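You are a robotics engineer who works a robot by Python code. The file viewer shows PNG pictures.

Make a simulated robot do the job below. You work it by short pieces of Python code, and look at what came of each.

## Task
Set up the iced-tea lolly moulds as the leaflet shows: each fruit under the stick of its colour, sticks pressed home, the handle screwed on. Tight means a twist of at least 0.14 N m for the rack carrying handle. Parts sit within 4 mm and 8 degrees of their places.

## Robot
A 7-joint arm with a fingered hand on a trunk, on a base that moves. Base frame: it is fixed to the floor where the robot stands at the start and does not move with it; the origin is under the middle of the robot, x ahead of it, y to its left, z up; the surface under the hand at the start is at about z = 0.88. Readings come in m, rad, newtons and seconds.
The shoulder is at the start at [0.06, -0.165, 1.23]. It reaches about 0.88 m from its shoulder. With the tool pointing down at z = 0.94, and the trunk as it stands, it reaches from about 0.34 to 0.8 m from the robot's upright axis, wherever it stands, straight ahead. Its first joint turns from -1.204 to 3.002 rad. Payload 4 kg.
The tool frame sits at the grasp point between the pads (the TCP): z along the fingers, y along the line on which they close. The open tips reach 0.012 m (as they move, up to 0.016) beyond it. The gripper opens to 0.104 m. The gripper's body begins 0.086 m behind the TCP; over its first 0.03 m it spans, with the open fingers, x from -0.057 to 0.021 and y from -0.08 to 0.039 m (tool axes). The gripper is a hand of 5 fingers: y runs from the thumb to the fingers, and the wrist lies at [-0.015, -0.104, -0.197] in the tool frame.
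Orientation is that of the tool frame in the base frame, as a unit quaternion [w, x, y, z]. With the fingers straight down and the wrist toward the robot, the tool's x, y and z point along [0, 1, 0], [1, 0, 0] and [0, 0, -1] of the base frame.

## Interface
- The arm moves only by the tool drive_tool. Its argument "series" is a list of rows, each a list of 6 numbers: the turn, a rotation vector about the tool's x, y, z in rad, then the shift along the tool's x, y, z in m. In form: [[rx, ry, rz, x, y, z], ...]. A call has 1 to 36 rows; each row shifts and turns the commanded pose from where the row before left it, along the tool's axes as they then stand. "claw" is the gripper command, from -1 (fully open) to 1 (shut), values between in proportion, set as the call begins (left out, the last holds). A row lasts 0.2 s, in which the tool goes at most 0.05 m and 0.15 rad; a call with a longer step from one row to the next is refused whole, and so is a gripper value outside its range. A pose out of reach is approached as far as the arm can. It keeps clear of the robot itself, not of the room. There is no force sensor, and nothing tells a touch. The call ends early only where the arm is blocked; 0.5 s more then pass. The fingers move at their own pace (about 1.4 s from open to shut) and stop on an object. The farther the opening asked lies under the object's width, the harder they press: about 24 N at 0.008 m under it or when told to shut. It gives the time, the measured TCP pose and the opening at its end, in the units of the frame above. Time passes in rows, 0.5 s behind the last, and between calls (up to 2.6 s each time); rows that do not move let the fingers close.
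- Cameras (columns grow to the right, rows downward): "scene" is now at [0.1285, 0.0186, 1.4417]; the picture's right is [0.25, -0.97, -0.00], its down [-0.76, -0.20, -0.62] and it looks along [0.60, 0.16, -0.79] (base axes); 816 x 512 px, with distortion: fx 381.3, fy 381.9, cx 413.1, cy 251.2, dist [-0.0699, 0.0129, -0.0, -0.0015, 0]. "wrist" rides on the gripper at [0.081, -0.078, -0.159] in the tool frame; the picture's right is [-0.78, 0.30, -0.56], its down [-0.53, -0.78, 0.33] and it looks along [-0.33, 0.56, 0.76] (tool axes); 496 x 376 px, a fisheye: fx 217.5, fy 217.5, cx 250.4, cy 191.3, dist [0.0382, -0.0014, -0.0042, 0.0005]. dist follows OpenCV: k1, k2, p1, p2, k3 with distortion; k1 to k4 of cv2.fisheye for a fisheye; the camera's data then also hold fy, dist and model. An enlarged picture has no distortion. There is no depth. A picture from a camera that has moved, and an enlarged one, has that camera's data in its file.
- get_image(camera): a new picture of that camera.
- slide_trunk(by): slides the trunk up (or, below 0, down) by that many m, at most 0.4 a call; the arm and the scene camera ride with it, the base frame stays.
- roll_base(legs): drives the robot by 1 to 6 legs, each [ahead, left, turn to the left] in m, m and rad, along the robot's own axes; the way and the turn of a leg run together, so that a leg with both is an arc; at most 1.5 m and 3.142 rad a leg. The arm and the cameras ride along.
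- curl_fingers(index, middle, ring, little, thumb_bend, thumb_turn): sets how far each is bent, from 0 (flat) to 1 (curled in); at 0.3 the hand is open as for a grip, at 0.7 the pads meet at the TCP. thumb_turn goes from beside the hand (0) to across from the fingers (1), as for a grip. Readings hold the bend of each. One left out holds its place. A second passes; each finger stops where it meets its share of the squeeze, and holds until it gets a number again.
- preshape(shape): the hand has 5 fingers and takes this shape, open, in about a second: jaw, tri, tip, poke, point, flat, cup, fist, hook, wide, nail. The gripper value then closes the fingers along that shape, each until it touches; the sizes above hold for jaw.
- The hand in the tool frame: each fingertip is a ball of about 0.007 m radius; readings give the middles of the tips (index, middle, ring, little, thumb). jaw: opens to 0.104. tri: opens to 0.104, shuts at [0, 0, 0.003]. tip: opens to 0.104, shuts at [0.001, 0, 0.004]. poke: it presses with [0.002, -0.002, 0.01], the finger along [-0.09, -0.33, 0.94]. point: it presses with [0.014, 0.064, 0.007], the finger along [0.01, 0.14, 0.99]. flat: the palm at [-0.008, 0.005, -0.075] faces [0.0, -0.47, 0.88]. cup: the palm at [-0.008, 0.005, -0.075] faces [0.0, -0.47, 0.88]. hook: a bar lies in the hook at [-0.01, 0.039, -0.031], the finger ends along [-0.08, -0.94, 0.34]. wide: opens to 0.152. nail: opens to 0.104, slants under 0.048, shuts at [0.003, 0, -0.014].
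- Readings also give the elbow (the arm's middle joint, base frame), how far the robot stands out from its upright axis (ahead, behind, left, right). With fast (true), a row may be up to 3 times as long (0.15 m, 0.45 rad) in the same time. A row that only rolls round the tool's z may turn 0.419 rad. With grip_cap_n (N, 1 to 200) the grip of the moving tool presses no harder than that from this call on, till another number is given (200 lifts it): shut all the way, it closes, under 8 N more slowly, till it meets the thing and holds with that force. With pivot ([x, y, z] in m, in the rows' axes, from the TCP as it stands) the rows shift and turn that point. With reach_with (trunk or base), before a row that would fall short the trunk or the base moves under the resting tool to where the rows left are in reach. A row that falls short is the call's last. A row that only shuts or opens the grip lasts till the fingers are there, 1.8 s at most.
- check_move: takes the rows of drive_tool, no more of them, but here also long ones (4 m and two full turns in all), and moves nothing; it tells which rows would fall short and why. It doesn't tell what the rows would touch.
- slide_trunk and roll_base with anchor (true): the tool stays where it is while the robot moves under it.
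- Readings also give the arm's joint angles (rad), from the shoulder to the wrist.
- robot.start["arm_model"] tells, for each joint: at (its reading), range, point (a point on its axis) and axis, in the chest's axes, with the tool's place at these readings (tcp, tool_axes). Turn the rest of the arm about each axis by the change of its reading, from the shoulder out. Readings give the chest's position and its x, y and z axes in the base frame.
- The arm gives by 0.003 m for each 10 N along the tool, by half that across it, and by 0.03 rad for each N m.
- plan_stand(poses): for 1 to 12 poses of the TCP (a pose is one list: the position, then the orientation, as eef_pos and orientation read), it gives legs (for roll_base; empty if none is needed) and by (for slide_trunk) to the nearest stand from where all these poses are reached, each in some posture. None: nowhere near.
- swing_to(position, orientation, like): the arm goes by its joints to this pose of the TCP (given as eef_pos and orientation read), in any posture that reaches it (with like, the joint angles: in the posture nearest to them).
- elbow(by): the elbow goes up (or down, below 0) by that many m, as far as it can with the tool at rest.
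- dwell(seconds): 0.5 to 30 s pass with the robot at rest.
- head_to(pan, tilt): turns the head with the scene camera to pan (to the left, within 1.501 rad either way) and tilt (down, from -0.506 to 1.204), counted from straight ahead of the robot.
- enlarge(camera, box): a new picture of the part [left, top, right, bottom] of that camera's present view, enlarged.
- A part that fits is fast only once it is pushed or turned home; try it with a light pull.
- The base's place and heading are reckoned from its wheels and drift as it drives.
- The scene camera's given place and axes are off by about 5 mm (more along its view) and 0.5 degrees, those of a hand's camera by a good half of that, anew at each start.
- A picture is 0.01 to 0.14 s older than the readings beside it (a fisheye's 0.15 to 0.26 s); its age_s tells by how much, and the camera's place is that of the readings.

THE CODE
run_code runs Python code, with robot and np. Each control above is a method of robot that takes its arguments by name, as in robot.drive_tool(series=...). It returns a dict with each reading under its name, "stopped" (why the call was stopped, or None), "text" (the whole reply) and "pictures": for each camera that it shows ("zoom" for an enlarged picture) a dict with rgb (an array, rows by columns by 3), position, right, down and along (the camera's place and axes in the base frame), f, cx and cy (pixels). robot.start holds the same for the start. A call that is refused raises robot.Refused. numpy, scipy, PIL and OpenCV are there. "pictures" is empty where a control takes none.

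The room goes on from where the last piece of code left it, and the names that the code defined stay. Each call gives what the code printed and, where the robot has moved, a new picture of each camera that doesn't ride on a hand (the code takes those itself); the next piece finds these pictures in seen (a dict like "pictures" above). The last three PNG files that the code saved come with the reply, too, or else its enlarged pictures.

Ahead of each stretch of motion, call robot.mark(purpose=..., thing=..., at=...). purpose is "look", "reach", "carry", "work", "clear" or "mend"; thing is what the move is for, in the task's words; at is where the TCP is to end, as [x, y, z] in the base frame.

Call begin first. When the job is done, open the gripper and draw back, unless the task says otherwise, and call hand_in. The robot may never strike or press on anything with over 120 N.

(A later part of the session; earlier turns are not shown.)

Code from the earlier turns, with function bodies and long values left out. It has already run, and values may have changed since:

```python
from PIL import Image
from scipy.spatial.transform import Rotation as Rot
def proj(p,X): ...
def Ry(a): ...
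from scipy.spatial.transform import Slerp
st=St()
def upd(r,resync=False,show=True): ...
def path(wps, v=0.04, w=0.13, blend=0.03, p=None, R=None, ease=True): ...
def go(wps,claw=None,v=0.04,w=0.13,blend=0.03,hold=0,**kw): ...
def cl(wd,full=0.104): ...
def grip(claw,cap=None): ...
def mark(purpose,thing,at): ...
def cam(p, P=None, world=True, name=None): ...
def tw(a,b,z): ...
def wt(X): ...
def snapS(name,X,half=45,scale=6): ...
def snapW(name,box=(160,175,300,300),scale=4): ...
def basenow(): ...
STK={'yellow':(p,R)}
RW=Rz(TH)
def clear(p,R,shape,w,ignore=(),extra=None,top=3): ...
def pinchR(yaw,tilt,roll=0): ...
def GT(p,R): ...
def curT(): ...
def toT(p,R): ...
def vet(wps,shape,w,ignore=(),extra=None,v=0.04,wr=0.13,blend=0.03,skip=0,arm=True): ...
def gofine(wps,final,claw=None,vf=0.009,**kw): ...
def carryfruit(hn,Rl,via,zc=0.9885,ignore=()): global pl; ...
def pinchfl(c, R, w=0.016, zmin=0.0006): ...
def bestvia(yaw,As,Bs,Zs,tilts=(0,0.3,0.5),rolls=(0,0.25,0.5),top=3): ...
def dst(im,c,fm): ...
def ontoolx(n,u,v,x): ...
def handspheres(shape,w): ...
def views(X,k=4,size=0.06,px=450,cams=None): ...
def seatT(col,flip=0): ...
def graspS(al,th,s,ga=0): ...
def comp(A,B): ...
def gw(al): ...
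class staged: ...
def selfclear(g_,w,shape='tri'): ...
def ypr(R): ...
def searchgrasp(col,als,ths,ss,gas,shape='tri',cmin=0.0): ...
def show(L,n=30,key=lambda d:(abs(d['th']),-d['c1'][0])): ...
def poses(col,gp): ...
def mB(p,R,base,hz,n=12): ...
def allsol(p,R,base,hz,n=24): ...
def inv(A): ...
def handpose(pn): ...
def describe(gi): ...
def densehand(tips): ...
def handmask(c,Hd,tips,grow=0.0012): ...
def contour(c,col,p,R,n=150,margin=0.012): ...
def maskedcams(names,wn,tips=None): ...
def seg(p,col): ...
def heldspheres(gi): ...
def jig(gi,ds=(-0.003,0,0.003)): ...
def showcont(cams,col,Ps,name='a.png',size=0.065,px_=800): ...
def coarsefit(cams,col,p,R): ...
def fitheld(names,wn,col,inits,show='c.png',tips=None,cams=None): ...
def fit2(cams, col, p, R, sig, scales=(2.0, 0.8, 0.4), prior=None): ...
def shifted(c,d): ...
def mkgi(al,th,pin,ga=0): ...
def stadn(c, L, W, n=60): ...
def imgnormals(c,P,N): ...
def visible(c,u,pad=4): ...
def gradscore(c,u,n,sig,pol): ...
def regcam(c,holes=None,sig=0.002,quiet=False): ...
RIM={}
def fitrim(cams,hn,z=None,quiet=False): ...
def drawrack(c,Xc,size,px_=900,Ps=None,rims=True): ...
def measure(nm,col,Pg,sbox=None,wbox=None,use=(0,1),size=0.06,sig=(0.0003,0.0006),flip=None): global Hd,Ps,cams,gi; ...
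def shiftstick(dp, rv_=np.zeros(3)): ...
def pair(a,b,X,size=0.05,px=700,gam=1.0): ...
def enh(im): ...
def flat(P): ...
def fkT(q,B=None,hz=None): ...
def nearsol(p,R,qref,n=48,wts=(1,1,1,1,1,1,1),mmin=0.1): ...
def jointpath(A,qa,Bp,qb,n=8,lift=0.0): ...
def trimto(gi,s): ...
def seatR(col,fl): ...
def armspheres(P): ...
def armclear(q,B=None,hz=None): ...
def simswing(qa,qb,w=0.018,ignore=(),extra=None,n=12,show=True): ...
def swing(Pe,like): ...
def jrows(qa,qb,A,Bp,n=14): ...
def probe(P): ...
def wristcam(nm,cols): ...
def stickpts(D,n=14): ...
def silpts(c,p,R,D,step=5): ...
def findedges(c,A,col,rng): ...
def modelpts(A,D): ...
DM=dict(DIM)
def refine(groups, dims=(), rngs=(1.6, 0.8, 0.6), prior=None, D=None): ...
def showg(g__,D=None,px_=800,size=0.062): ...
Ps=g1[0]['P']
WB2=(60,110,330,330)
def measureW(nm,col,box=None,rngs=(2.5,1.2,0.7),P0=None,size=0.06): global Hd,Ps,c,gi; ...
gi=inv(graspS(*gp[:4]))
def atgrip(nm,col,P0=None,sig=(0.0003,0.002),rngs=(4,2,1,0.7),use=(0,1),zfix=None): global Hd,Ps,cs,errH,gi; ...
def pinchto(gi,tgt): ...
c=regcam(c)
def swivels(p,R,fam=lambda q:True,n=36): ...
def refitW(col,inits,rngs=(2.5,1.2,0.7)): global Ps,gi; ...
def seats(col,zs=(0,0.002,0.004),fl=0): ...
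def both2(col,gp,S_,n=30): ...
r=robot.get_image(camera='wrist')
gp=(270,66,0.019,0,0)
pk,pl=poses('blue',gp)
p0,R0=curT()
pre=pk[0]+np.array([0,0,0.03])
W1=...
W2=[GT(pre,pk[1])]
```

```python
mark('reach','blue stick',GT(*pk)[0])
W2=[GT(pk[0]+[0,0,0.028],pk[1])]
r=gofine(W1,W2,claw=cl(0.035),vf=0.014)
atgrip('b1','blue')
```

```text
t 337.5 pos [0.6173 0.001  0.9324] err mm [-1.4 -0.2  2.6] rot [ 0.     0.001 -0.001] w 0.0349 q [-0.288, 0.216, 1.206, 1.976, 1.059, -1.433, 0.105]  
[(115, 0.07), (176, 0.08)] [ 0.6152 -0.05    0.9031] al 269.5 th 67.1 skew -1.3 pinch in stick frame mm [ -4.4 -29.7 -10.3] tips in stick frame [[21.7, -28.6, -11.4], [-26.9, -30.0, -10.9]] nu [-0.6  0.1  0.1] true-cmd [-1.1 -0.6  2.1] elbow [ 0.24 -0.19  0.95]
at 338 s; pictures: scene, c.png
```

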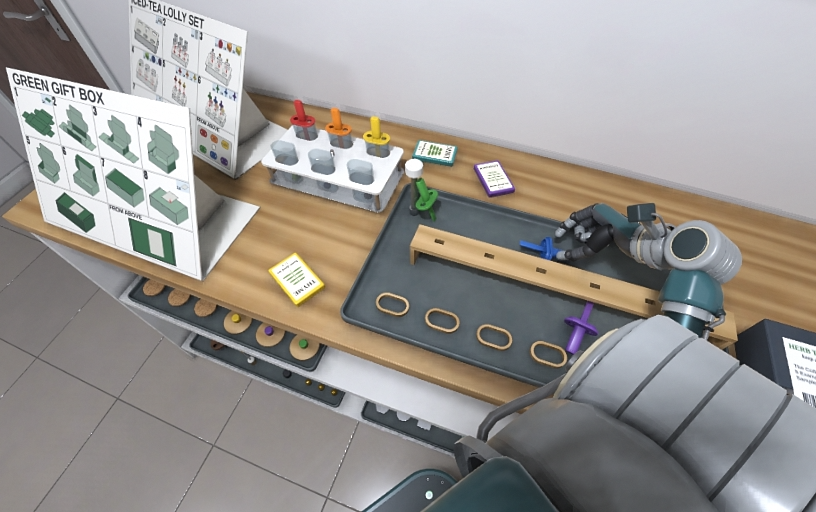

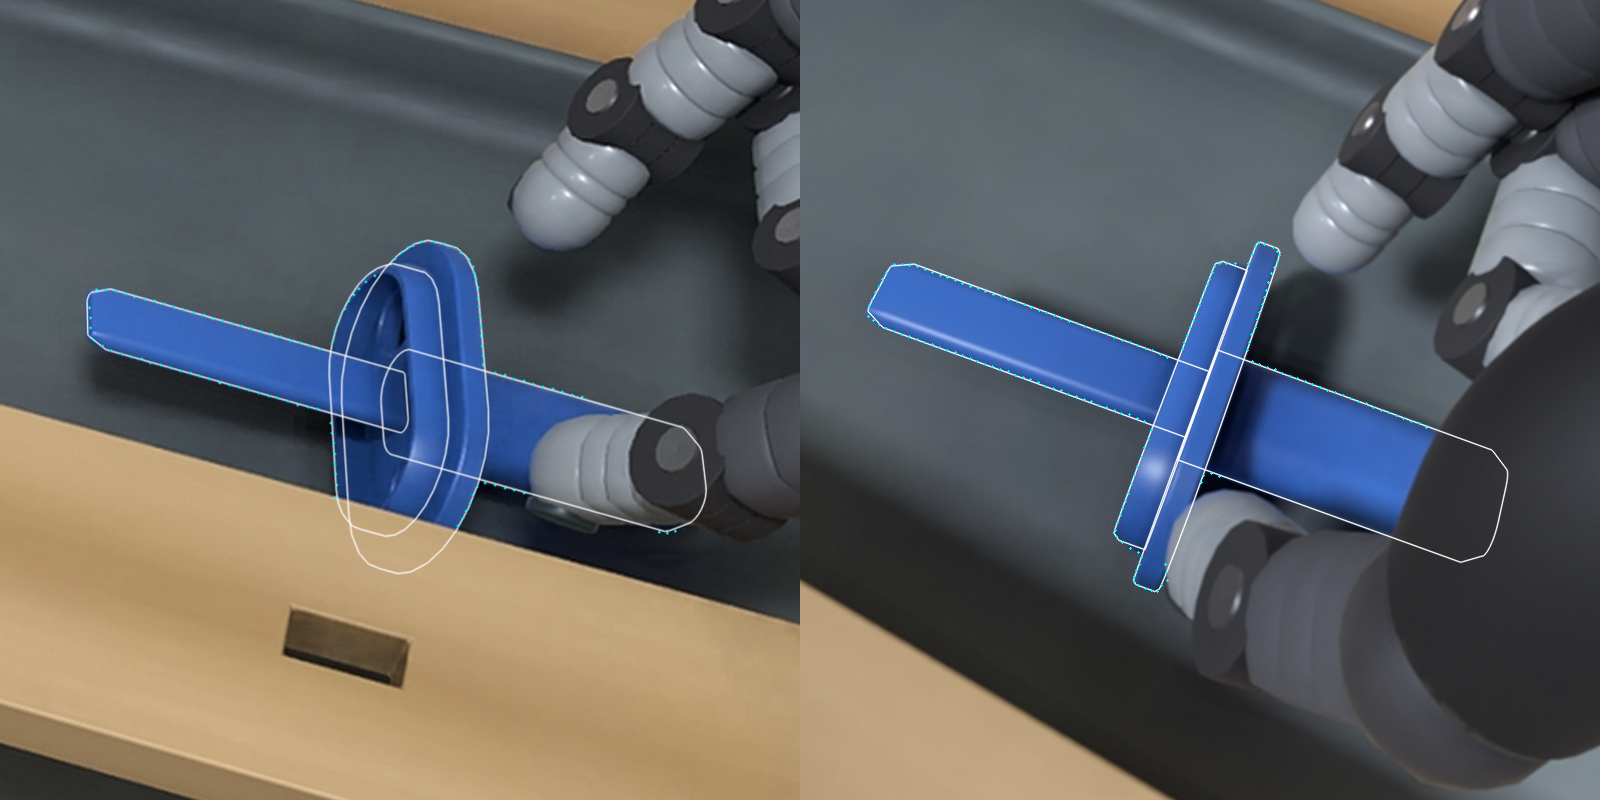

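```python
q=np.array(st.r['joint angles']);print(armclear(q),fkT(q)[2].round(3),st.r['chest position'])
tgt=pinchto(gi,(0,0.0008,-0.019));p0,R0=curT();print(tgt,tgt-p0)
for s_ in swivels(tgt,R0,lambda q:q[5]<0): print(s_)
print(st.r['text'])
```

```text
(-2, 'floor') [[ 0.152 -0.031  1.268]
 [ 0.209 -0.072  1.269]
 [ 0.21  -0.108  1.173]
 [ 0.232 -0.195  0.952]
 [ 0.331 -0.209  0.982]
 [ 0.525 -0.222  1.081]
 [ 0.553 -0.19   1.046]] [0.0498, -0.0167, 1.2684]
[ 0.6217 -0.0694  0.8981] [ 0.0045  0.0002 -0.0317]
([0.57, 0.11, 1.74, 1.86, 0.32, -1.94, -0.66], [0.36, 0.04, 0.99], (17, 'rim'))
([0.71, 0.14, 1.84, 1.86, 0.16, -1.97, -0.81], [0.39, 0.06, 1.01], (42, 'stand'))
([0.84, 0.18, 1.92, 1.86, 0.0, -1.98, -0.96], [0.42, 0.08, 1.04], (50, 'stand'))
([0.97, 0.23, 2.01, 1.86, -0.16, -1.97, -1.12], [0.44, 0.09, 1.08], (55, 'stand'))
([1.09, 0.29, 2.08, 1.86, -0.31, -1.94, -1.27], [0.47, 0.09, 1.11], (61, 'stand'))
([1.22, 0.36, 2.15, 1.86, -0.46, -1.88, -1.41], [0.49, 0.08, 1.15], (66, 'stand'))
([1.34, 0.44, 2.22, 1.86, -0.59, -1.81, -1.54], [0.51, 0.07, 1.19], (72, 'stand'))
([1.46, 0.53, 2.27, 1.86, -0.71, -1.72, -1.66], [0.52, 0.05, 1.22], (77, 'stand'))
([1.58, 0.62, 2.31, 1.86, -0.82, -1.62, -1.76], [0.54, 0.02, 1.26], (82, 'stand'))
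([1.7, 0.71, 2.35, 1.86, -0.92, -1.51, -1.85], [0.54, -0.01, 1.29], (87, 'stand'))
([1.84, 0.81, 2.36, 1.86, -1.01, -1.39, -1.93], [0.55, -0.04, 1.31], (91, 'stand'))
([1.98, 0.9, 2.36, 1.86, -1.09, -1.27, -2.01], [0.54, -0.08, 1.34], (94, 'stand'))
([-0.99, 2.14, -0.81, 1.86, -1.17, -1.14, -2.07], [0.54, -0.12, 1.35], (96, 'stand'))
([2.15, 1.0, 2.34, 1.86, -1.17, -1.14, -2.07], [0.54, -0.12, 1.35], (97, 'stand'))
([-0.79, 2.05, -0.87, 1.86, -1.24, -1.0, -2.13], [0.52, -0.16, 1.36], (98, 'stand'))
([2.35, 1.09, 2.27, 1.86, -1.24, -1.0, -2.13], [0.52, -0.16, 1.36], (98, 'stand'))
([-0.53, 1.97, -1.0, 1.86, -1.31, -0.87, -2.18], [0.51, -0.21, 1.36], (98, 'stand'))
([2.61, 1.17, 2.14, 1.86, -1.31, -0.87, -2.18], [0.51, -0.21, 1.36], (98, 'stand'))
([-0.19, 1.91, -1.2, 1.86, -1.37, -0.73, -2.23], [0.49, -0.24, 1.36], (98, 'stand'))
([2.95, 1.24, 1.94, 1.86, -1.37, -0.73, -2.23], [0.49, -0.24, 1.36], (98, 'stand'))
([0.23, 1.88, -1.5, 1.86, -1.44, -0.58, -2.27], [0.47, -0.28, 1.35], (96, 'stand'))
([0.68, 1.89, -1.81, 1.86, -1.52, -0.44, -2.29], [0.44, -0.31, 1.33], (94, 'stand'))
([1.06, 1.94, -2.06, 1.86, -1.62, -0.3, -2.3], [0.41, -0.34, 1.31], (91, 'stand'))
([1.35, 2.01, -2.22, 1.86, -1.8, -0.15, -2.21], [0.39, -0.36, 1.29], (87, 'stand'))
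([1.75, 2.19, -2.35, 1.86, 1.82, -0.15, 0.27], [0.33, -0.39, 1.22], (77, 'stand'))
([1.91, 2.29, -2.36, 1.86, 1.62, -0.29, 0.36], [0.31, -0.39, 1.18], (72, 'stand'))
([2.05, 2.39, -2.35, 1.86, 1.52, -0.44, 0.36], [0.28, -0.38, 1.15], (66, 'stand'))
([-1.1, 0.75, 0.79, 1.86, 1.52, -0.44, 0.36], [0.28, -0.38, 1.15], (66, 'stand'))
([2.17, 2.48, -2.33, 1.86, 1.45, -0.58, 0.34], [0.27, -0.37, 1.11], (61, 'stand'))
([-0.97, 0.66, 0.81, 1.86, 1.45, -0.58, 0.34], [0.27, -0.37, 1.11], (61, 'stand'))
([-0.84, 0.57, 0.85, 1.86, 1.38, -0.72, 0.3], [0.25, -0.35, 1.07], (56, 'stand'))
([-0.72, 0.48, 0.9, 1.86, 1.31, -0.86, 0.25], [0.24, -0.32, 1.04], (51, 'stand'))
([-0.6, 0.4, 0.96, 1.86, 1.24, -1.0, 0.2], [0.23, -0.29, 1.01], (47, 'stand'))
([-0.48, 0.32, 1.03, 1.86, 1.17, -1.13, 0.14], [0.23, -0.26, 0.98], (29, 'floor'))
([-0.36, 0.26, 1.1, 1.86, 1.1, -1.26, 0.08], [0.23, -0.22, 0.96], (7, 'floor'))
([-0.23, 0.2, 1.18, 1.86, 1.02, -1.39, 0.01], [0.24, -0.18, 0.95], (-8, 'floor'))
([-0.1, 0.15, 1.27, 1.86, 0.93, -1.51, -0.08], [0.25, -0.14, 0.94], (-17, 'floor'))
([0.03, 0.12, 1.36, 1.86, 0.83, -1.62, -0.17], [0.27, -0.09, 0.93], (-20, 'floor'))
([0.17, 0.1, 1.45, 1.86, 0.72, -1.72, -0.27], [0.29, -0.06, 0.94], (-17, 'floor'))
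([0.3, 0.09, 1.55, 1.86, 0.6, -1.81, -0.39], [0.31, -0.02, 0.95], (-7, 'floor'))
([0.44, 0.09, 1.65, 1.86, 0.46, -1.88, -0.52], [0.33, 0.01, 0.96], (0, 'rim'))
time_s: 337.5
eef_pos: [0.6173, 0.001, 0.9324]
orientation: [-0.256, 0.564, 0.761, 0.193]
width: 0.0349
shape: tip
bend: [0.56, 0.93, 0.95, 0.96, 0.56, 1.0]
fingertips: [[-0.0007, 0.0248, 0.0046], [-0.0084, -0.0036, -0.0472], [-0.0255, -0.0075, -0.0549], [-0.0359, -0.0085, -0.0614], [-0.0005, -0.0238, 0.0027]]
joint angles: [-0.288, 0.216, 1.206, 1.976, 1.059, -1.433, 0.105]
elbow: [0.2558, -0.163, 0.953]
joints allow a turn about the tool's z of: [2.618, -3.142]
trunk travel left (down, up): [-0.763, 0.147]
robot x, y, heading: [0.0426, -0.0178, 1.058]
stands out: [0.324, 0.24, 0.24, 0.579]
chest position: [0.0498, -0.0167, 1.2684]
chest axes: [[0.4873, 0.8733, 0.0], [-0.8733, 0.4873, 0.0033], [0.0029, -0.0016, 1.0]]
head pan, tilt: [-0.602, 0.949]
at 338 s; pictures: none, as the robot has not moved
```

```python
STK['blue']=Ps
tgt=pinchto(gi,(0,0.0005,-0.019));p0,R0=curT()
print(clear(tgt+errH,R0,'tip',0.035,top=5))
r=go([GT(np.r_[tgt[:2],p0[2]-0.012],R0),GT(tgt,R0)],v=0.011,blend=0.006)
atgrip('b2','blue')
```

```text
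[(3.7, 'floor', 'thumb'), (6.7, 'blue stick', 'thumb'), (14.0, 'stand', 'thumb'), (32.0, 'rim', 'ring'), (52.9, 'purple stick', 'thumb')]
t 339.4 pos [0.6231 0.0011 0.9009] err mm [-0.1 -0.7  2.6] rot [-0.001 -0.    -0.001] w 0.0349 q [-0.279, 0.199, 1.18, 1.901, 1.047, -1.374, 0.035]  
[(113, 0.07), (224, 0.07)] [ 0.6147 -0.05    0.9039] al 268.8 th 67.0 skew -1.3 pinch in stick frame mm [  1.3  -0.1 -19.3] tips in stick frame [[27.4, 0.8, -20.4], [-21.2, -0.0, -19.9]] nu [ 0.5 -0.6  1.7] true-cmd [-0.3 -0.7  3.4] elbow [ 0.24 -0.19  0.95]
at 339 s; pictures: scene, c.png
```

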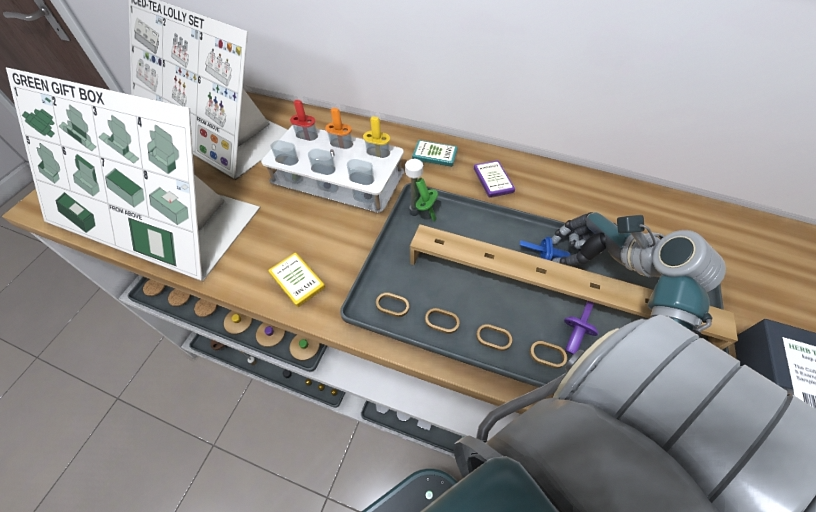

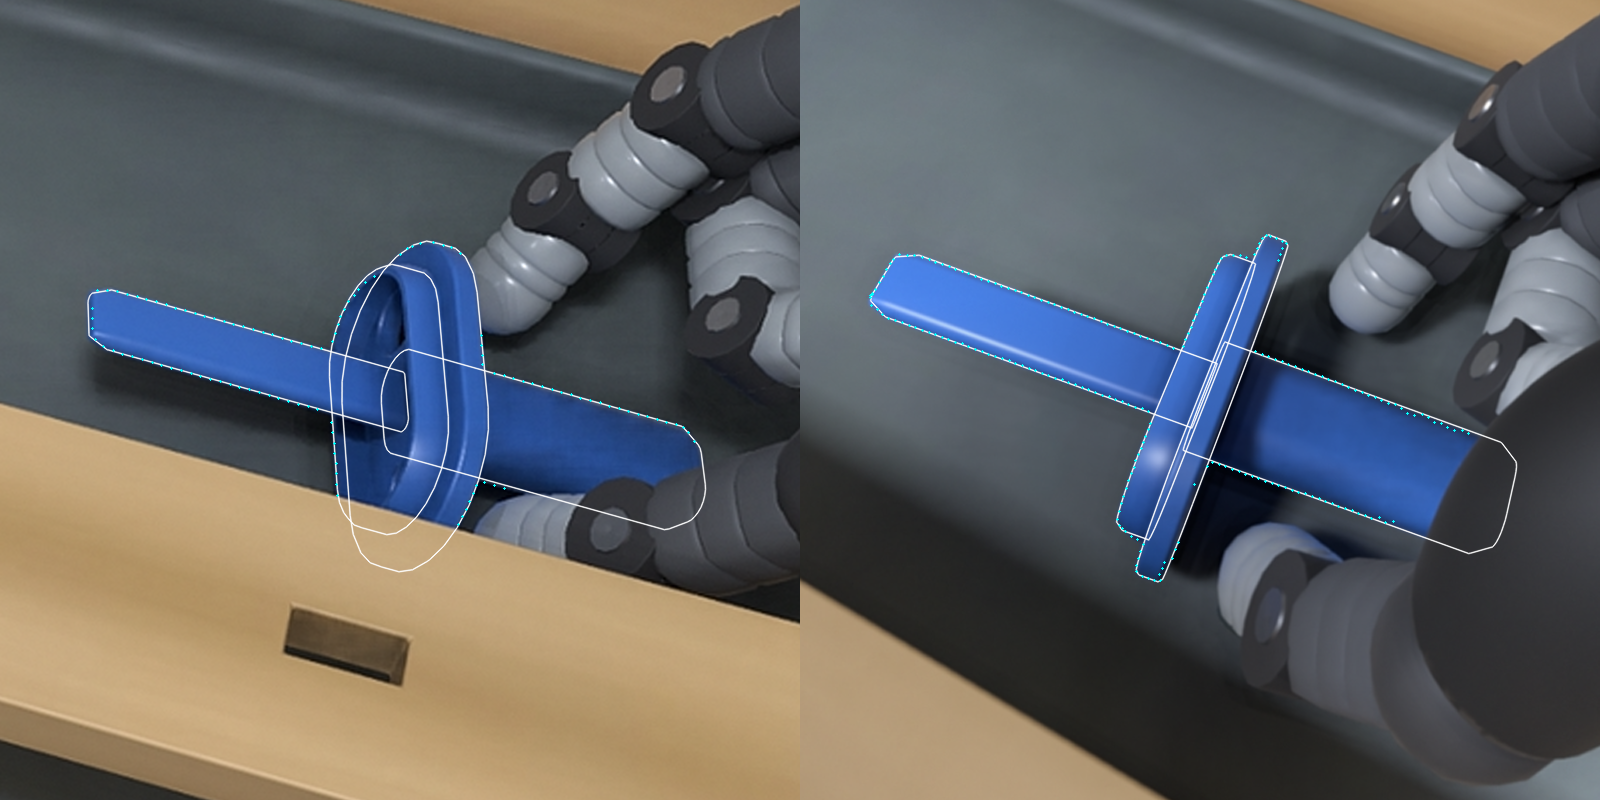

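```python
r=grip(1,cap=12)
mark('carry','blue stick',GT(*pl)[0])
r=upd(robot.slide_trunk(by=0.11),resync=True);print(r['chest position'],r['elbow'])
snapW('b3w',(140,140,330,320),4);Hd=handpose('b3w')
atgrip('b3','blue',P0=comp(Hd,gi))
```

```text
t 341.1 pos [0.6231 0.0012 0.9008] err mm [-0.1 -0.6  2.5] rot [-0.001 -0.    -0.001] w 0.0136 q [-0.279, 0.199, 1.18, 1.901, 1.047, -1.374, 0.035]  
bend [0.67, 0.97, 0.98, 0.99, 0.63, 1.0] tips [[0.0006, 0.0114, 0.0038], [-0.0073, -0.0023, -0.0529], [-0.0256, -0.0067, -0.0601], [-0.0356, -0.007, -0.0663], [0.0006, -0.0161, 0.0023]]
t 343.0 pos [0.6229 0.0014 1.0123] err mm [0. 0. 0.] rot [0. 0. 0.] w 0.0136 q [-0.278, 0.197, 1.18, 1.901, 1.045, -1.374, 0.033]  
[0.0505, -0.0172, 1.3782] [0.2525, -0.1572, 1.0572]
[(117, 0.07), (210, 0.11)] [ 0.6149 -0.0496  1.0138] al 270.7 th 67.0 skew -3.1 pinch in stick frame mm [  0.5  -1.7 -19.5] tips in stick frame [[13.2, -1.3, -19.8], [-14.2, -3.1, -18.1]] nu [ 0.3 -0.9 -1.8] true-cmd [ 0.1 -0.5  0.9] elbow [ 0.24 -0.18  1.06]
at 343 s; pictures: scene, c.png
```

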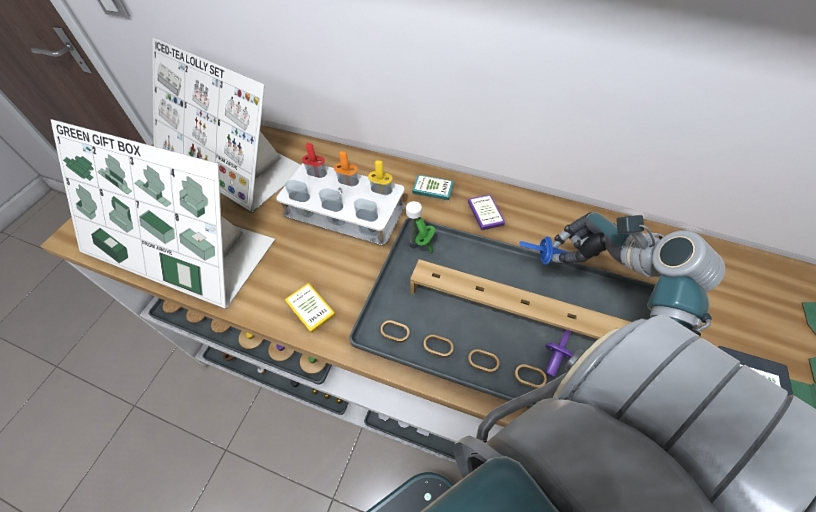

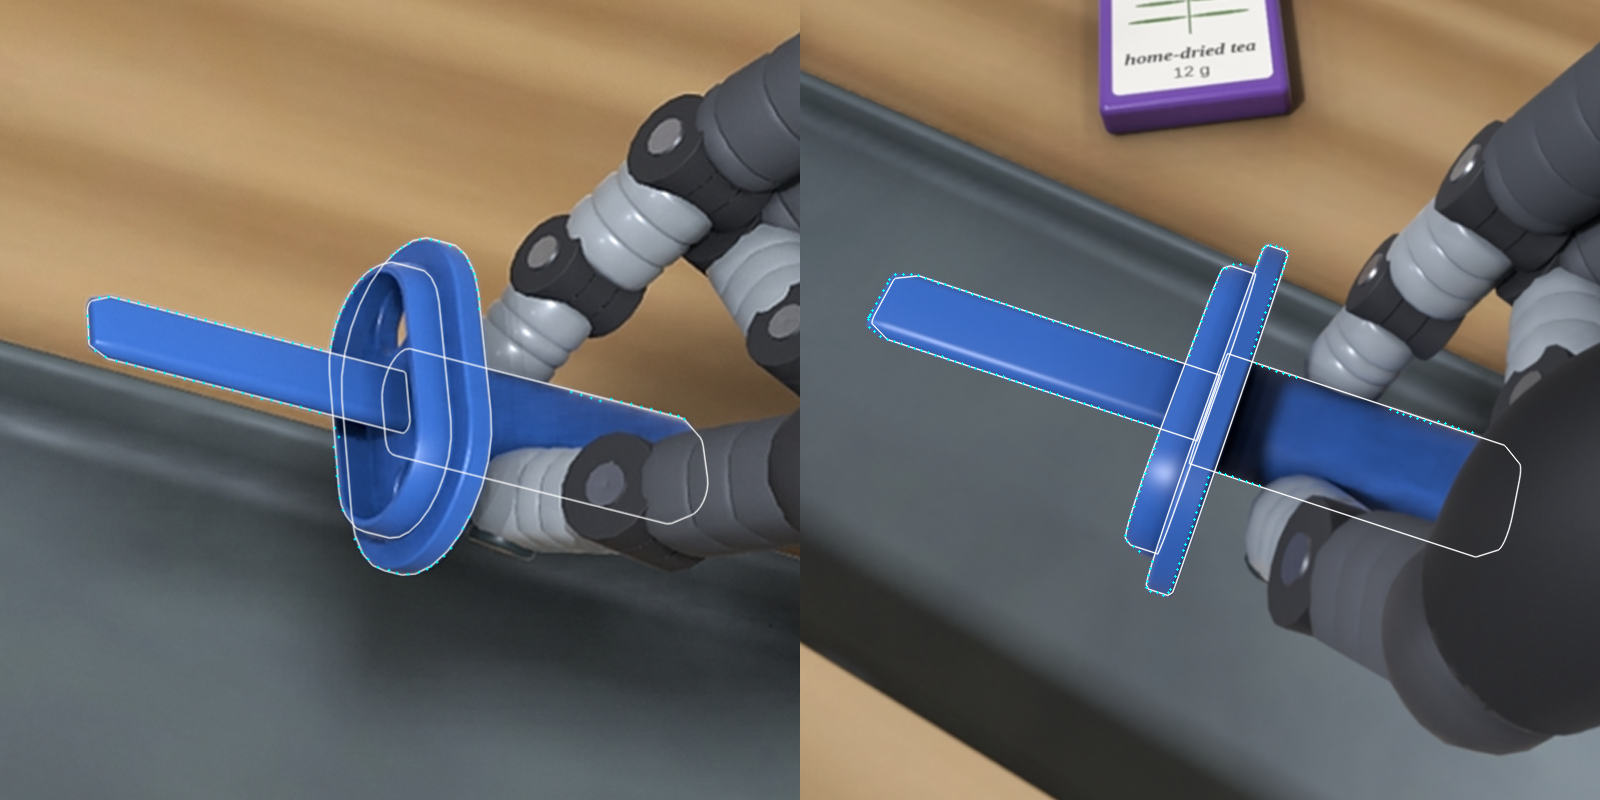

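```python
pl,Rl=comp(seatR('blue',0),inv(gi));ex=heldspheres(gi);print(pl,ypr(Rl))
del STK['blue']
p0,R0=curT();sl=Slerp([0,1],Rot.from_matrix([R0,Rl]))
W1=[GT([0.61,0.05,1.08],sl(0.3).as_matrix()),GT([0.61,0.25,1.125],sl(0.75).as_matrix()),GT(pl+[0,-0.03,0.10],Rl),GT(pl+[0,0,0.068],Rl)]
W2=[GT(pl+[0,0,0.03],Rl)]
vet(W1+W2,'tip',0.016,extra=ex,ignore=('mould FM',))
print(probe(path(W1+W2)))
for s_ in swivels(pl,Rl,lambda q:q[5]<0): print(s_)
```

```text
[0.6312 0.4124 0.9984] (82, -67, -8)
20 rows; least clearances [((10.0, 'rack', 'held'), 19), ((27.4, 'rack', 'held'), 18), ((46.7, 'handle', 'held'), 10)]
every row is in reach

[(20, 'every row is in reach'), (20, 'every row is in reach')]
([1.5, 0.38, -2.5, 1.36, 0.03, -1.11, 1.22], [0.49, 0.12, 1.34], (146, 'handle'))
([1.42, 0.46, -2.33, 1.36, -0.04, -1.11, 1.09], [0.5, 0.09, 1.32], (142, 'handle'))
([1.33, 0.52, -2.15, 1.36, -0.12, -1.1, 0.97], [0.51, 0.07, 1.3], (139, 'handle'))
([1.22, 0.57, -1.96, 1.36, -0.2, -1.08, 0.84], [0.51, 0.05, 1.27], (136, 'handle'))
([1.1, 0.6, -1.75, 1.36, -0.27, -1.06, 0.72], [0.5, 0.03, 1.24], (133, 'handle'))
([0.97, 0.61, -1.54, 1.36, -0.34, -1.02, 0.59], [0.49, 0.02, 1.22], (131, 'handle'))
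([0.84, 0.6, -1.32, 1.36, -0.41, -0.98, 0.47], [0.48, 0.0, 1.19], (129, 'handle'))
([0.72, 0.56, -1.12, 1.36, -0.47, -0.93, 0.34], [0.46, -0.01, 1.16], (125, 'stand'))
([0.61, 0.51, -0.93, 1.36, -0.52, -0.88, 0.22], [0.44, -0.01, 1.14], (120, 'stand'))
([0.52, 0.43, -0.75, 1.36, -0.57, -0.82, 0.09], [0.42, -0.01, 1.11], (118, 'stand'))
([0.45, 0.35, -0.58, 1.36, -0.61, -0.76, -0.04], [0.39, -0.01, 1.1], (116, 'stand'))
([0.4, 0.26, -0.43, 1.36, -0.64, -0.69, -0.18], [0.36, -0.0, 1.08], (113, 'rim'))
([0.36, 0.16, -0.28, 1.36, -0.66, -0.62, -0.33], [0.33, 0.01, 1.07], (105, 'rim'))
([0.34, 0.05, -0.14, 1.36, -0.66, -0.55, -0.49], [0.3, 0.03, 1.06], (107, 'rim'))
([0.33, -0.05, -0.01, 1.36, -0.63, -0.49, -0.67], [0.27, 0.04, 1.06], (110, 'floor'))
([0.34, -0.16, 0.13, 1.36, -0.57, -0.42, -0.88], [0.24, 0.06, 1.07], (114, 'floor'))
([0.36, -0.26, 0.28, 1.36, -0.47, -0.37, -1.14], [0.22, 0.09, 1.08], (123, 'floor'))
([0.4, -0.36, 0.43, 1.36, -0.31, -0.32, -1.45], [0.2, 0.11, 1.09], (136, 'floor'))
at 343 s; pictures: scene
```

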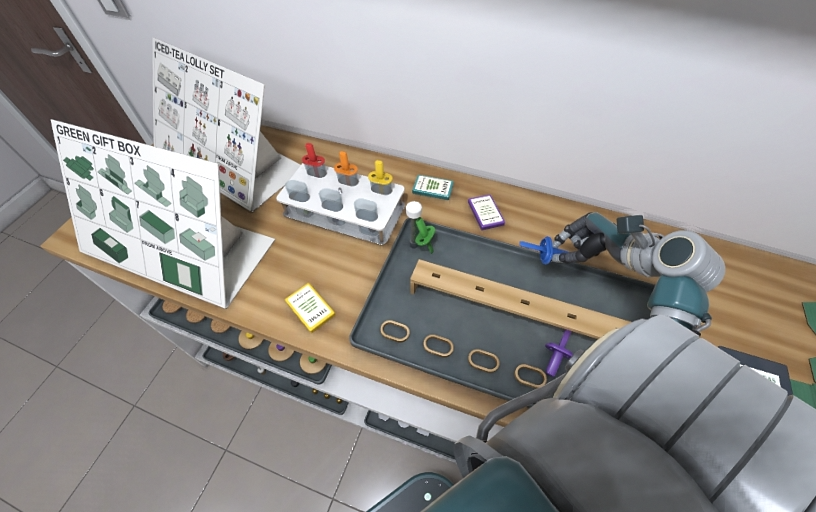

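```python
r=gofine(W1,W2,vf=0.014)
print(WB2)
d,rv_=measureW('b4','blue')
```

```text
t 349.0 pos [0.5764 0.4808 1.0291] err mm [-0.3 -0.8  0.7] rot [-0.003 -0.005  0.004] w 0.0133 q [0.361, 0.227, -0.353, 1.494, -0.571, -0.747, -0.354]  
(60, 110, 330, 330)
cam shift mm [ 0.7  0.6 -0.8] pts 360 score 0.56
[(161, 0.04)] stick minus rim mm [-2.3  1.  30.1] rot deg [ 2.6  1.2 -3.5] | al 267.0 th 68.3 skew -0.4 pinch in stick frame mm [  1.   -0.2 -19.9]
hand true-cmd [-0.4  0.6  0.6] tips [[0.0006, 0.0114, 0.0038], [0.0021, -0.0162, 0.0035]] elbow [0.351 0.003 1.074]
at 349 s; pictures: scene, a.png
```

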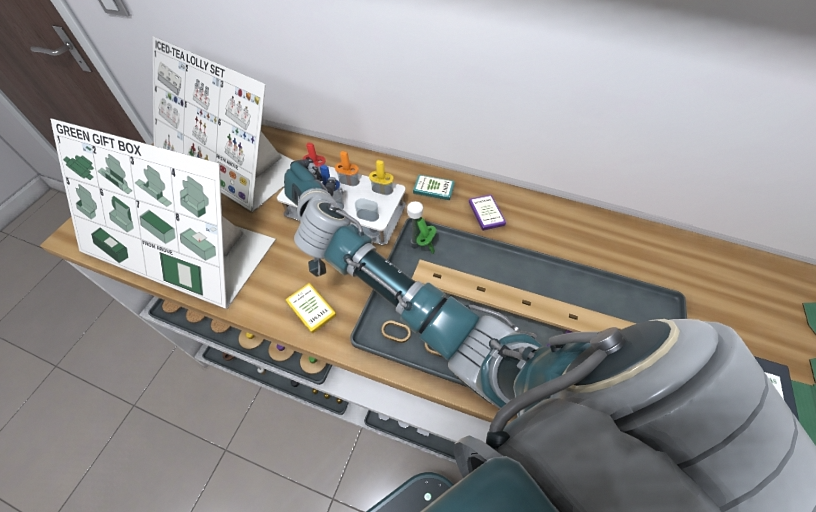

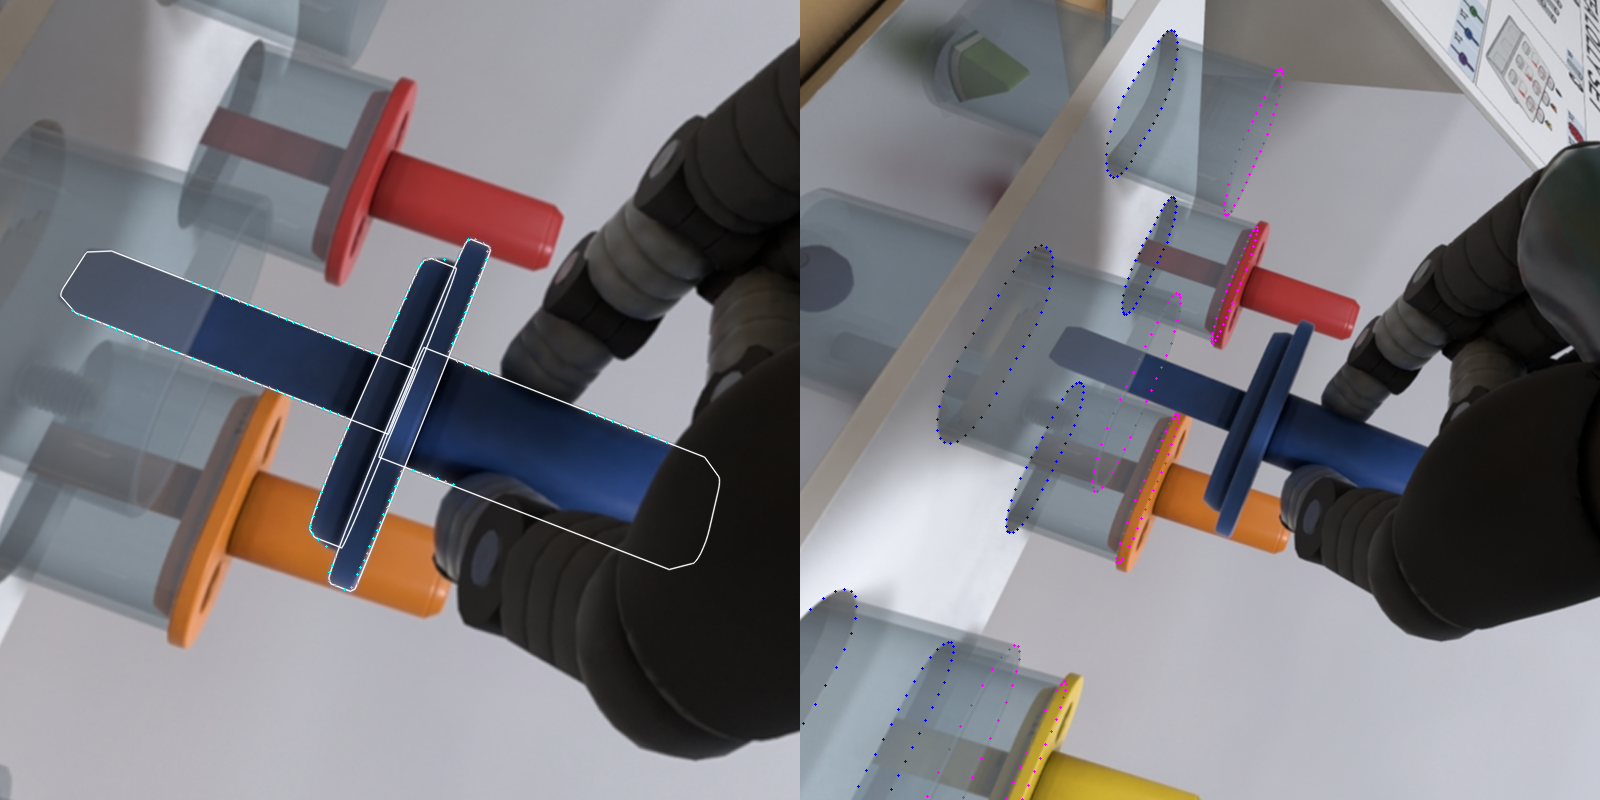

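```python
T=shiftstick(np.array([0,0,0.009])-d,-rv_)
print(ypr(toT(*T)[1]))
r=go([T],v=0.009,w=0.03)
d,rv_=measureW('b5','blue')
snapS('b5s',Ps[0],half=30);Image.fromarray(drawrack(cam('b5s'),Ps[0],0.08,900,Ps)).save('b.png')
```

```text
(91, -68, -1)
t 350.3 pos [0.5772 0.4818 1.0074] err mm [-1.2  0.2  0.3] rot [-0.004 -0.001  0.005] w 0.0133 q [0.354, 0.258, -0.38, 1.452, -0.545, -0.682, -0.377]  
cam shift mm [-0.9  0.6  0.3] pts 360 score 0.58
[(131, 0.05)] stick minus rim mm [-1.6 -0.2 10.2] rot deg [-1.3  0.2 -0.6] | al 266.5 th 68.4 skew -1.6 pinch in stick frame mm [  0.9   0.2 -19.7]
hand true-cmd [-1.5  0.7  1.5] tips [[0.0006, 0.0114, 0.0038], [0.0013, -0.0159, 0.0017]] elbow [ 0.357 -0.004  1.074]
at 350 s; pictures: scene, a.png, b.png
```

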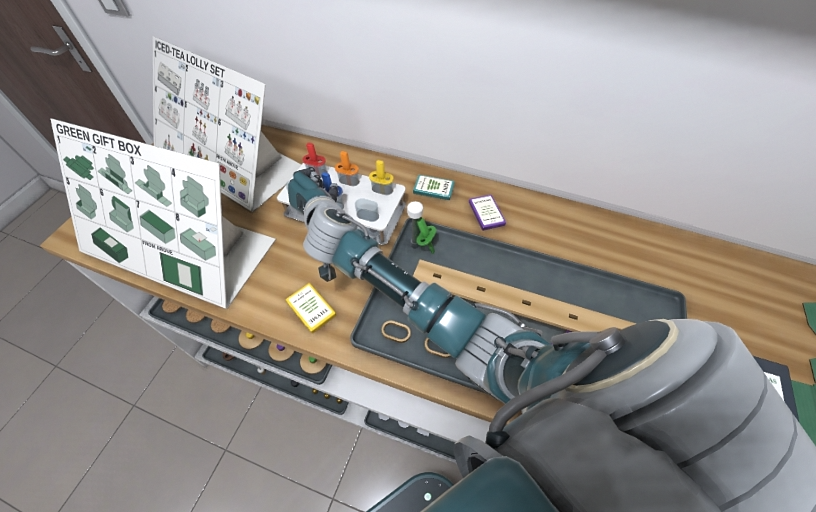

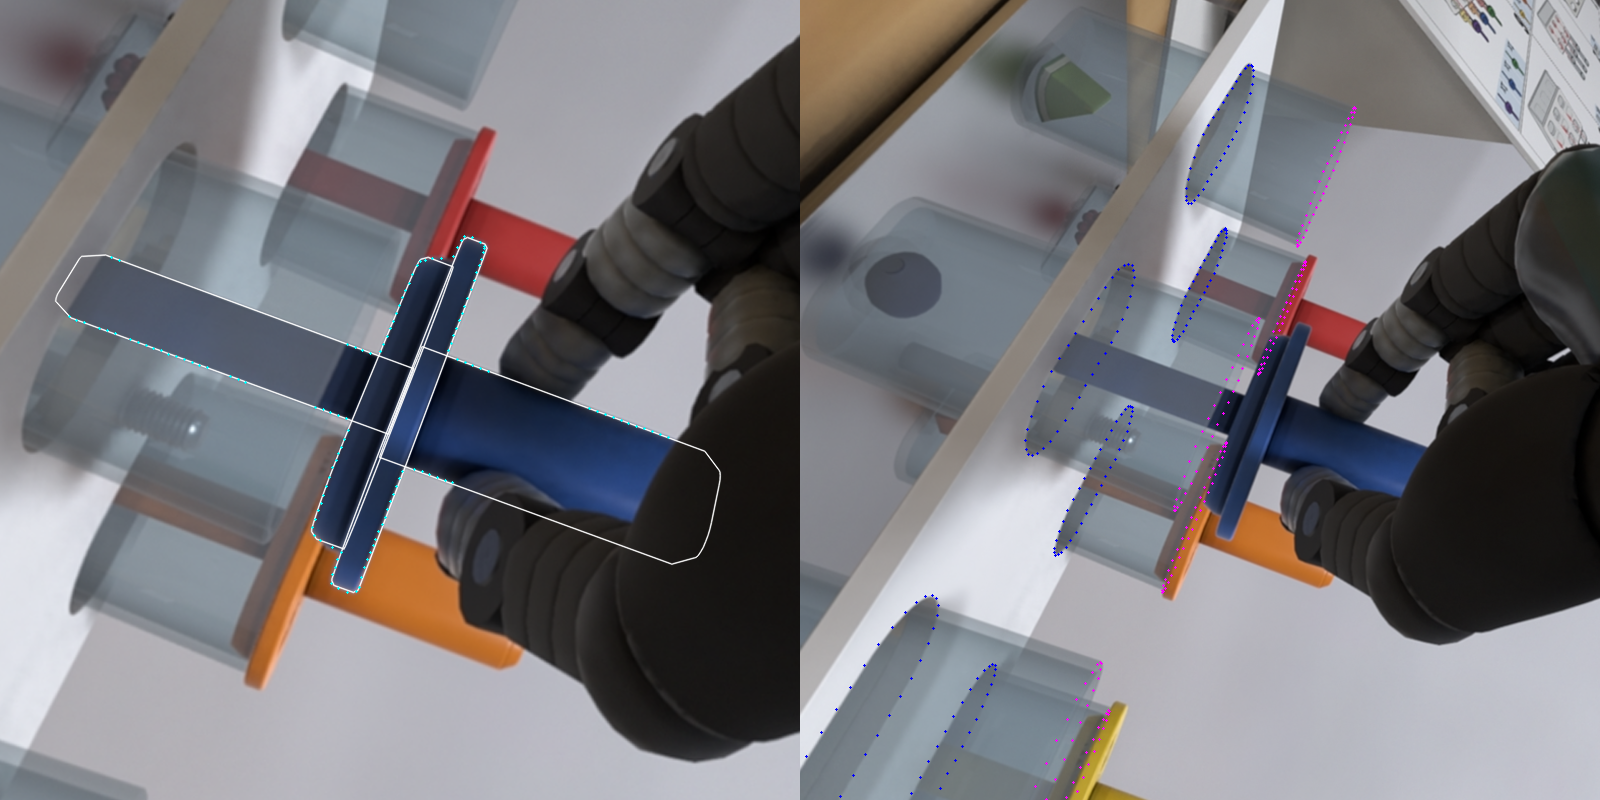

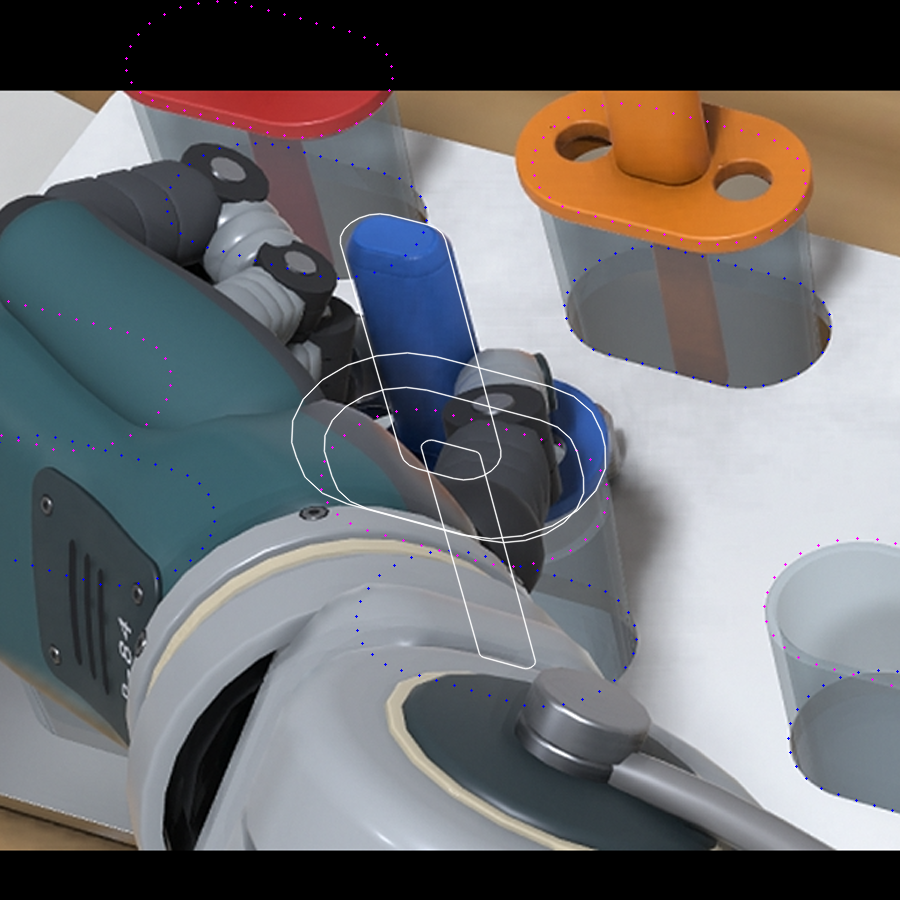

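```python
T1=shiftstick(np.array([0.0002,0,0.0068])-d,-rv_*0.8);T2=shiftstick(np.array([0.0001,0,0.0013])-d,-rv_*0.8)
r=go([T1,T2],v=0.003,w=0.02,blend=0.001)
d,rv_=measureW('b6','blue')
```

```text
t 351.5 pos [0.5784 0.4825 1.0005] err mm [-1.7  0.9  2.2] rot [ 0.001 -0.008  0.006] w 0.0133 q [0.342, 0.251, -0.367, 1.426, -0.592, -0.627, -0.337]  
cam shift mm [0.3 0.7 0.5] pts 360 score 0.61
[(85, 0.08)] stick minus rim mm [3.3 2.6 5.4] rot deg [ 0.3 -0.8  7.1] | al 273.5 th 68.1 skew -1.4 pinch in stick frame mm [ -0.3  -3.4 -18.4]
hand true-cmd [-2.1  1.5  4.3] tips [[0.0006, 0.0114, 0.0038], [0.0013, -0.0159, 0.0017]] elbow [ 0.351 -0.008  1.074]
at 352 s; pictures: scene, a.png
```

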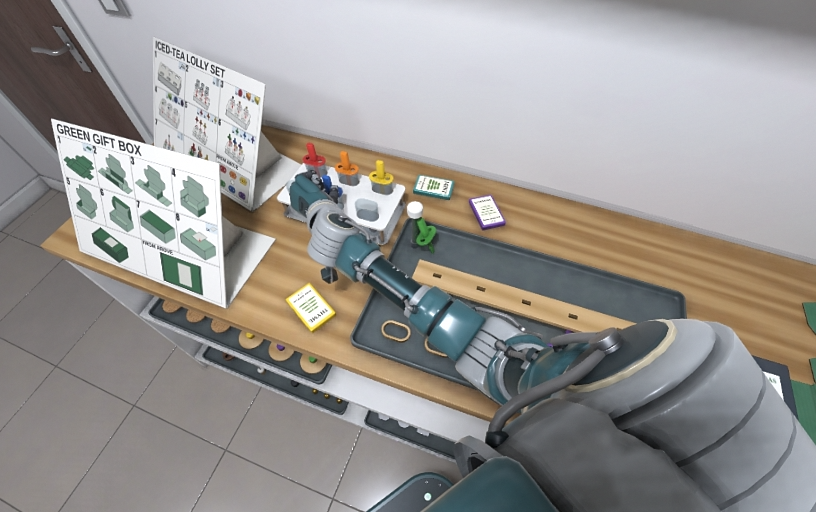

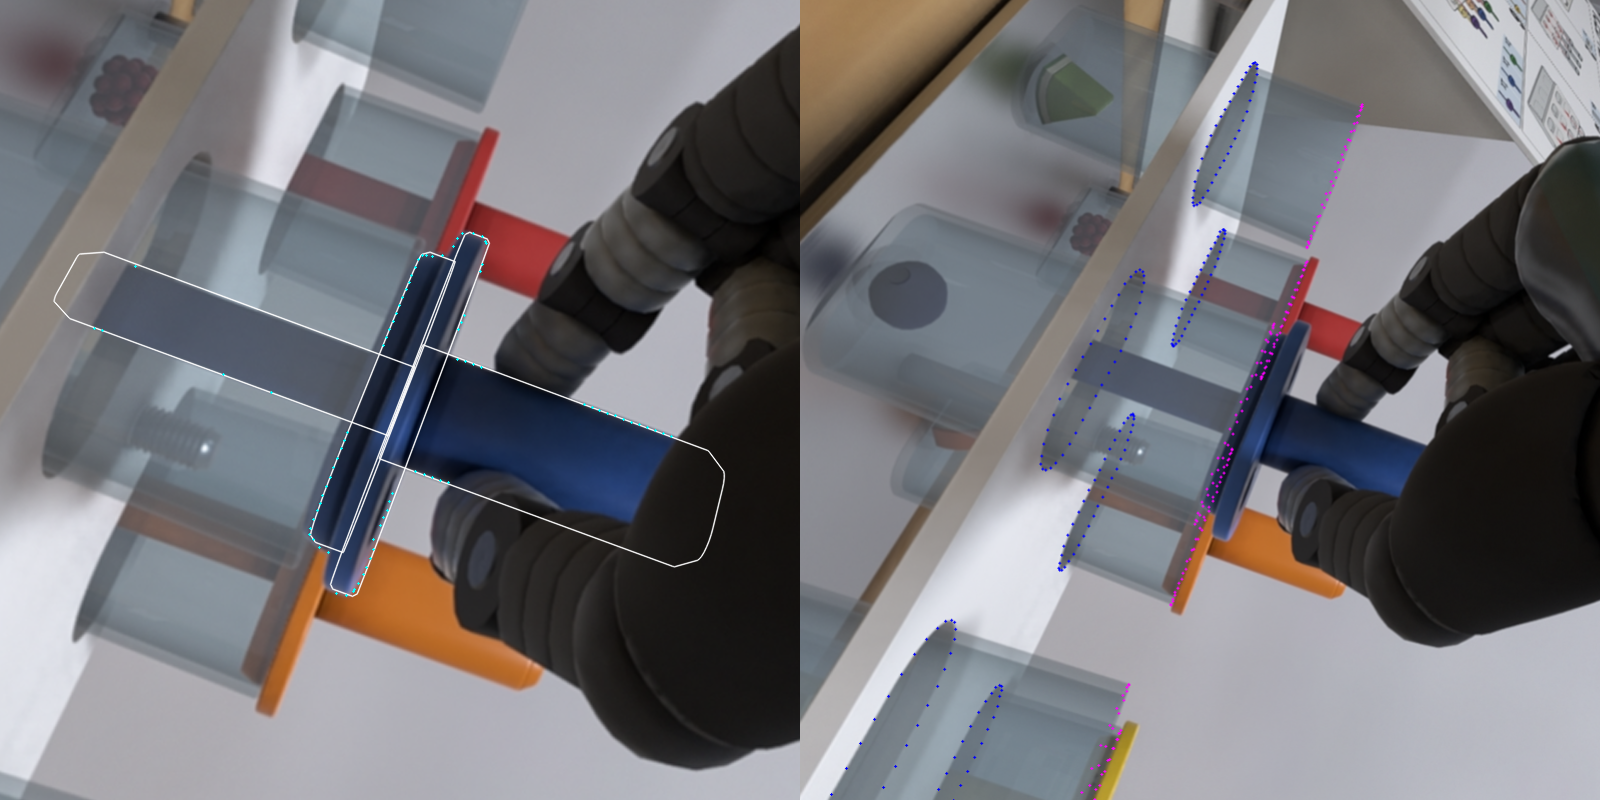

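```python
snapS('b6s',Ps[0],half=30)
(cS,),_=maskedcams(('b6s',),'b6');cS['cols']=('red','yellow','green','purple');cS=regcam(cS);cS['mask']=handmask(cS,Hd,st.r['fingertips'])
res=[]
ps,Rs_=seatR('blue',0)
for tl in (-12,-8,-4,0,4,8):
  for da in (-0.001,0.0015):
    Q=Ry(np.radians(tl));P0=(tw(*(ps+[da,0,0.0035])),RW@Q@Rs_)
    g1,_,info=refine([dict(cams=[cS,c],col='blue',P=P0,sig=(0.0004,0.0004))],rngs=(2.5,1.2,0.7));g__=g1[0];p,R=g__['P']
    n=[]
    for cc,v,(A,E,px) in zip(g__['cams'],g__['nu'],g__['obs']):
        r_=np.abs(((proj(cc,modelpts(A,DM)@R.T+p+v)-E)*A[:,6:8]).sum(1)/px);n.append(int((r_<0.15).sum()))
    print(tl,da,n,(wt(p-RIM['FM'])*1000).round(1),np.degrees(Rot.from_matrix(RW.T@R@Rs_.T).as_rotvec()).round(1));res.append((sum(n),g__))
g__=max(res,key=lambda x:x[0])[1];Image.fromarray(showg(g__)).save('a.png')
Image.fromarray(drawrack(cS,Ps[0],0.06,900)).save('b.png')
```

```text
cam shift mm [ 0.6  0.6 -0.4] pts 140 score 0.65
-12 -0.001 [51, 38] [1.  1.4 5.7] [ 1.6 -4.   4.5]
-12 0.0015 [52, 47] [1.5 1.7 4.7] [ 1.5 -4.   4.7]
-8 -0.001 [53, 44] [1.5 1.6 4.8] [ 1.5 -4.   4.7]
-8 0.0015 [52, 39] [3.4 2.8 2.7] [ 1.5 -4.2  3.3]
-4 -0.001 [56, 42] [1.6 1.7 4.8] [ 1.6 -4.2  4.1]
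-4 0.0015 [54, 41] [3.5 2.8 2.7] [ 1.5 -4.2  3.2]
0 -0.001 [55, 41] [1.5 1.7 4.7] [ 1.5 -4.   4.6]
0 0.0015 [54, 45] [1.5 1.7 4.8] [ 1.5 -4.   4.6]
4 -0.001 [54, 43] [1.6 1.7 4.8] [ 1.5 -4.   4.6]
4 0.0015 [39, 39] [1.7 1.7 4.5] [ 1.2 -3.6  5.8]
8 -0.001 [39, 39] [1.6 1.7 4.5] [ 1.4 -3.8  4.7]
8 0.0015 [39, 38] [1.6 1.7 4.6] [ 1.3 -3.8  4.9]
at 352 s; pictures: a.png, b.png
```

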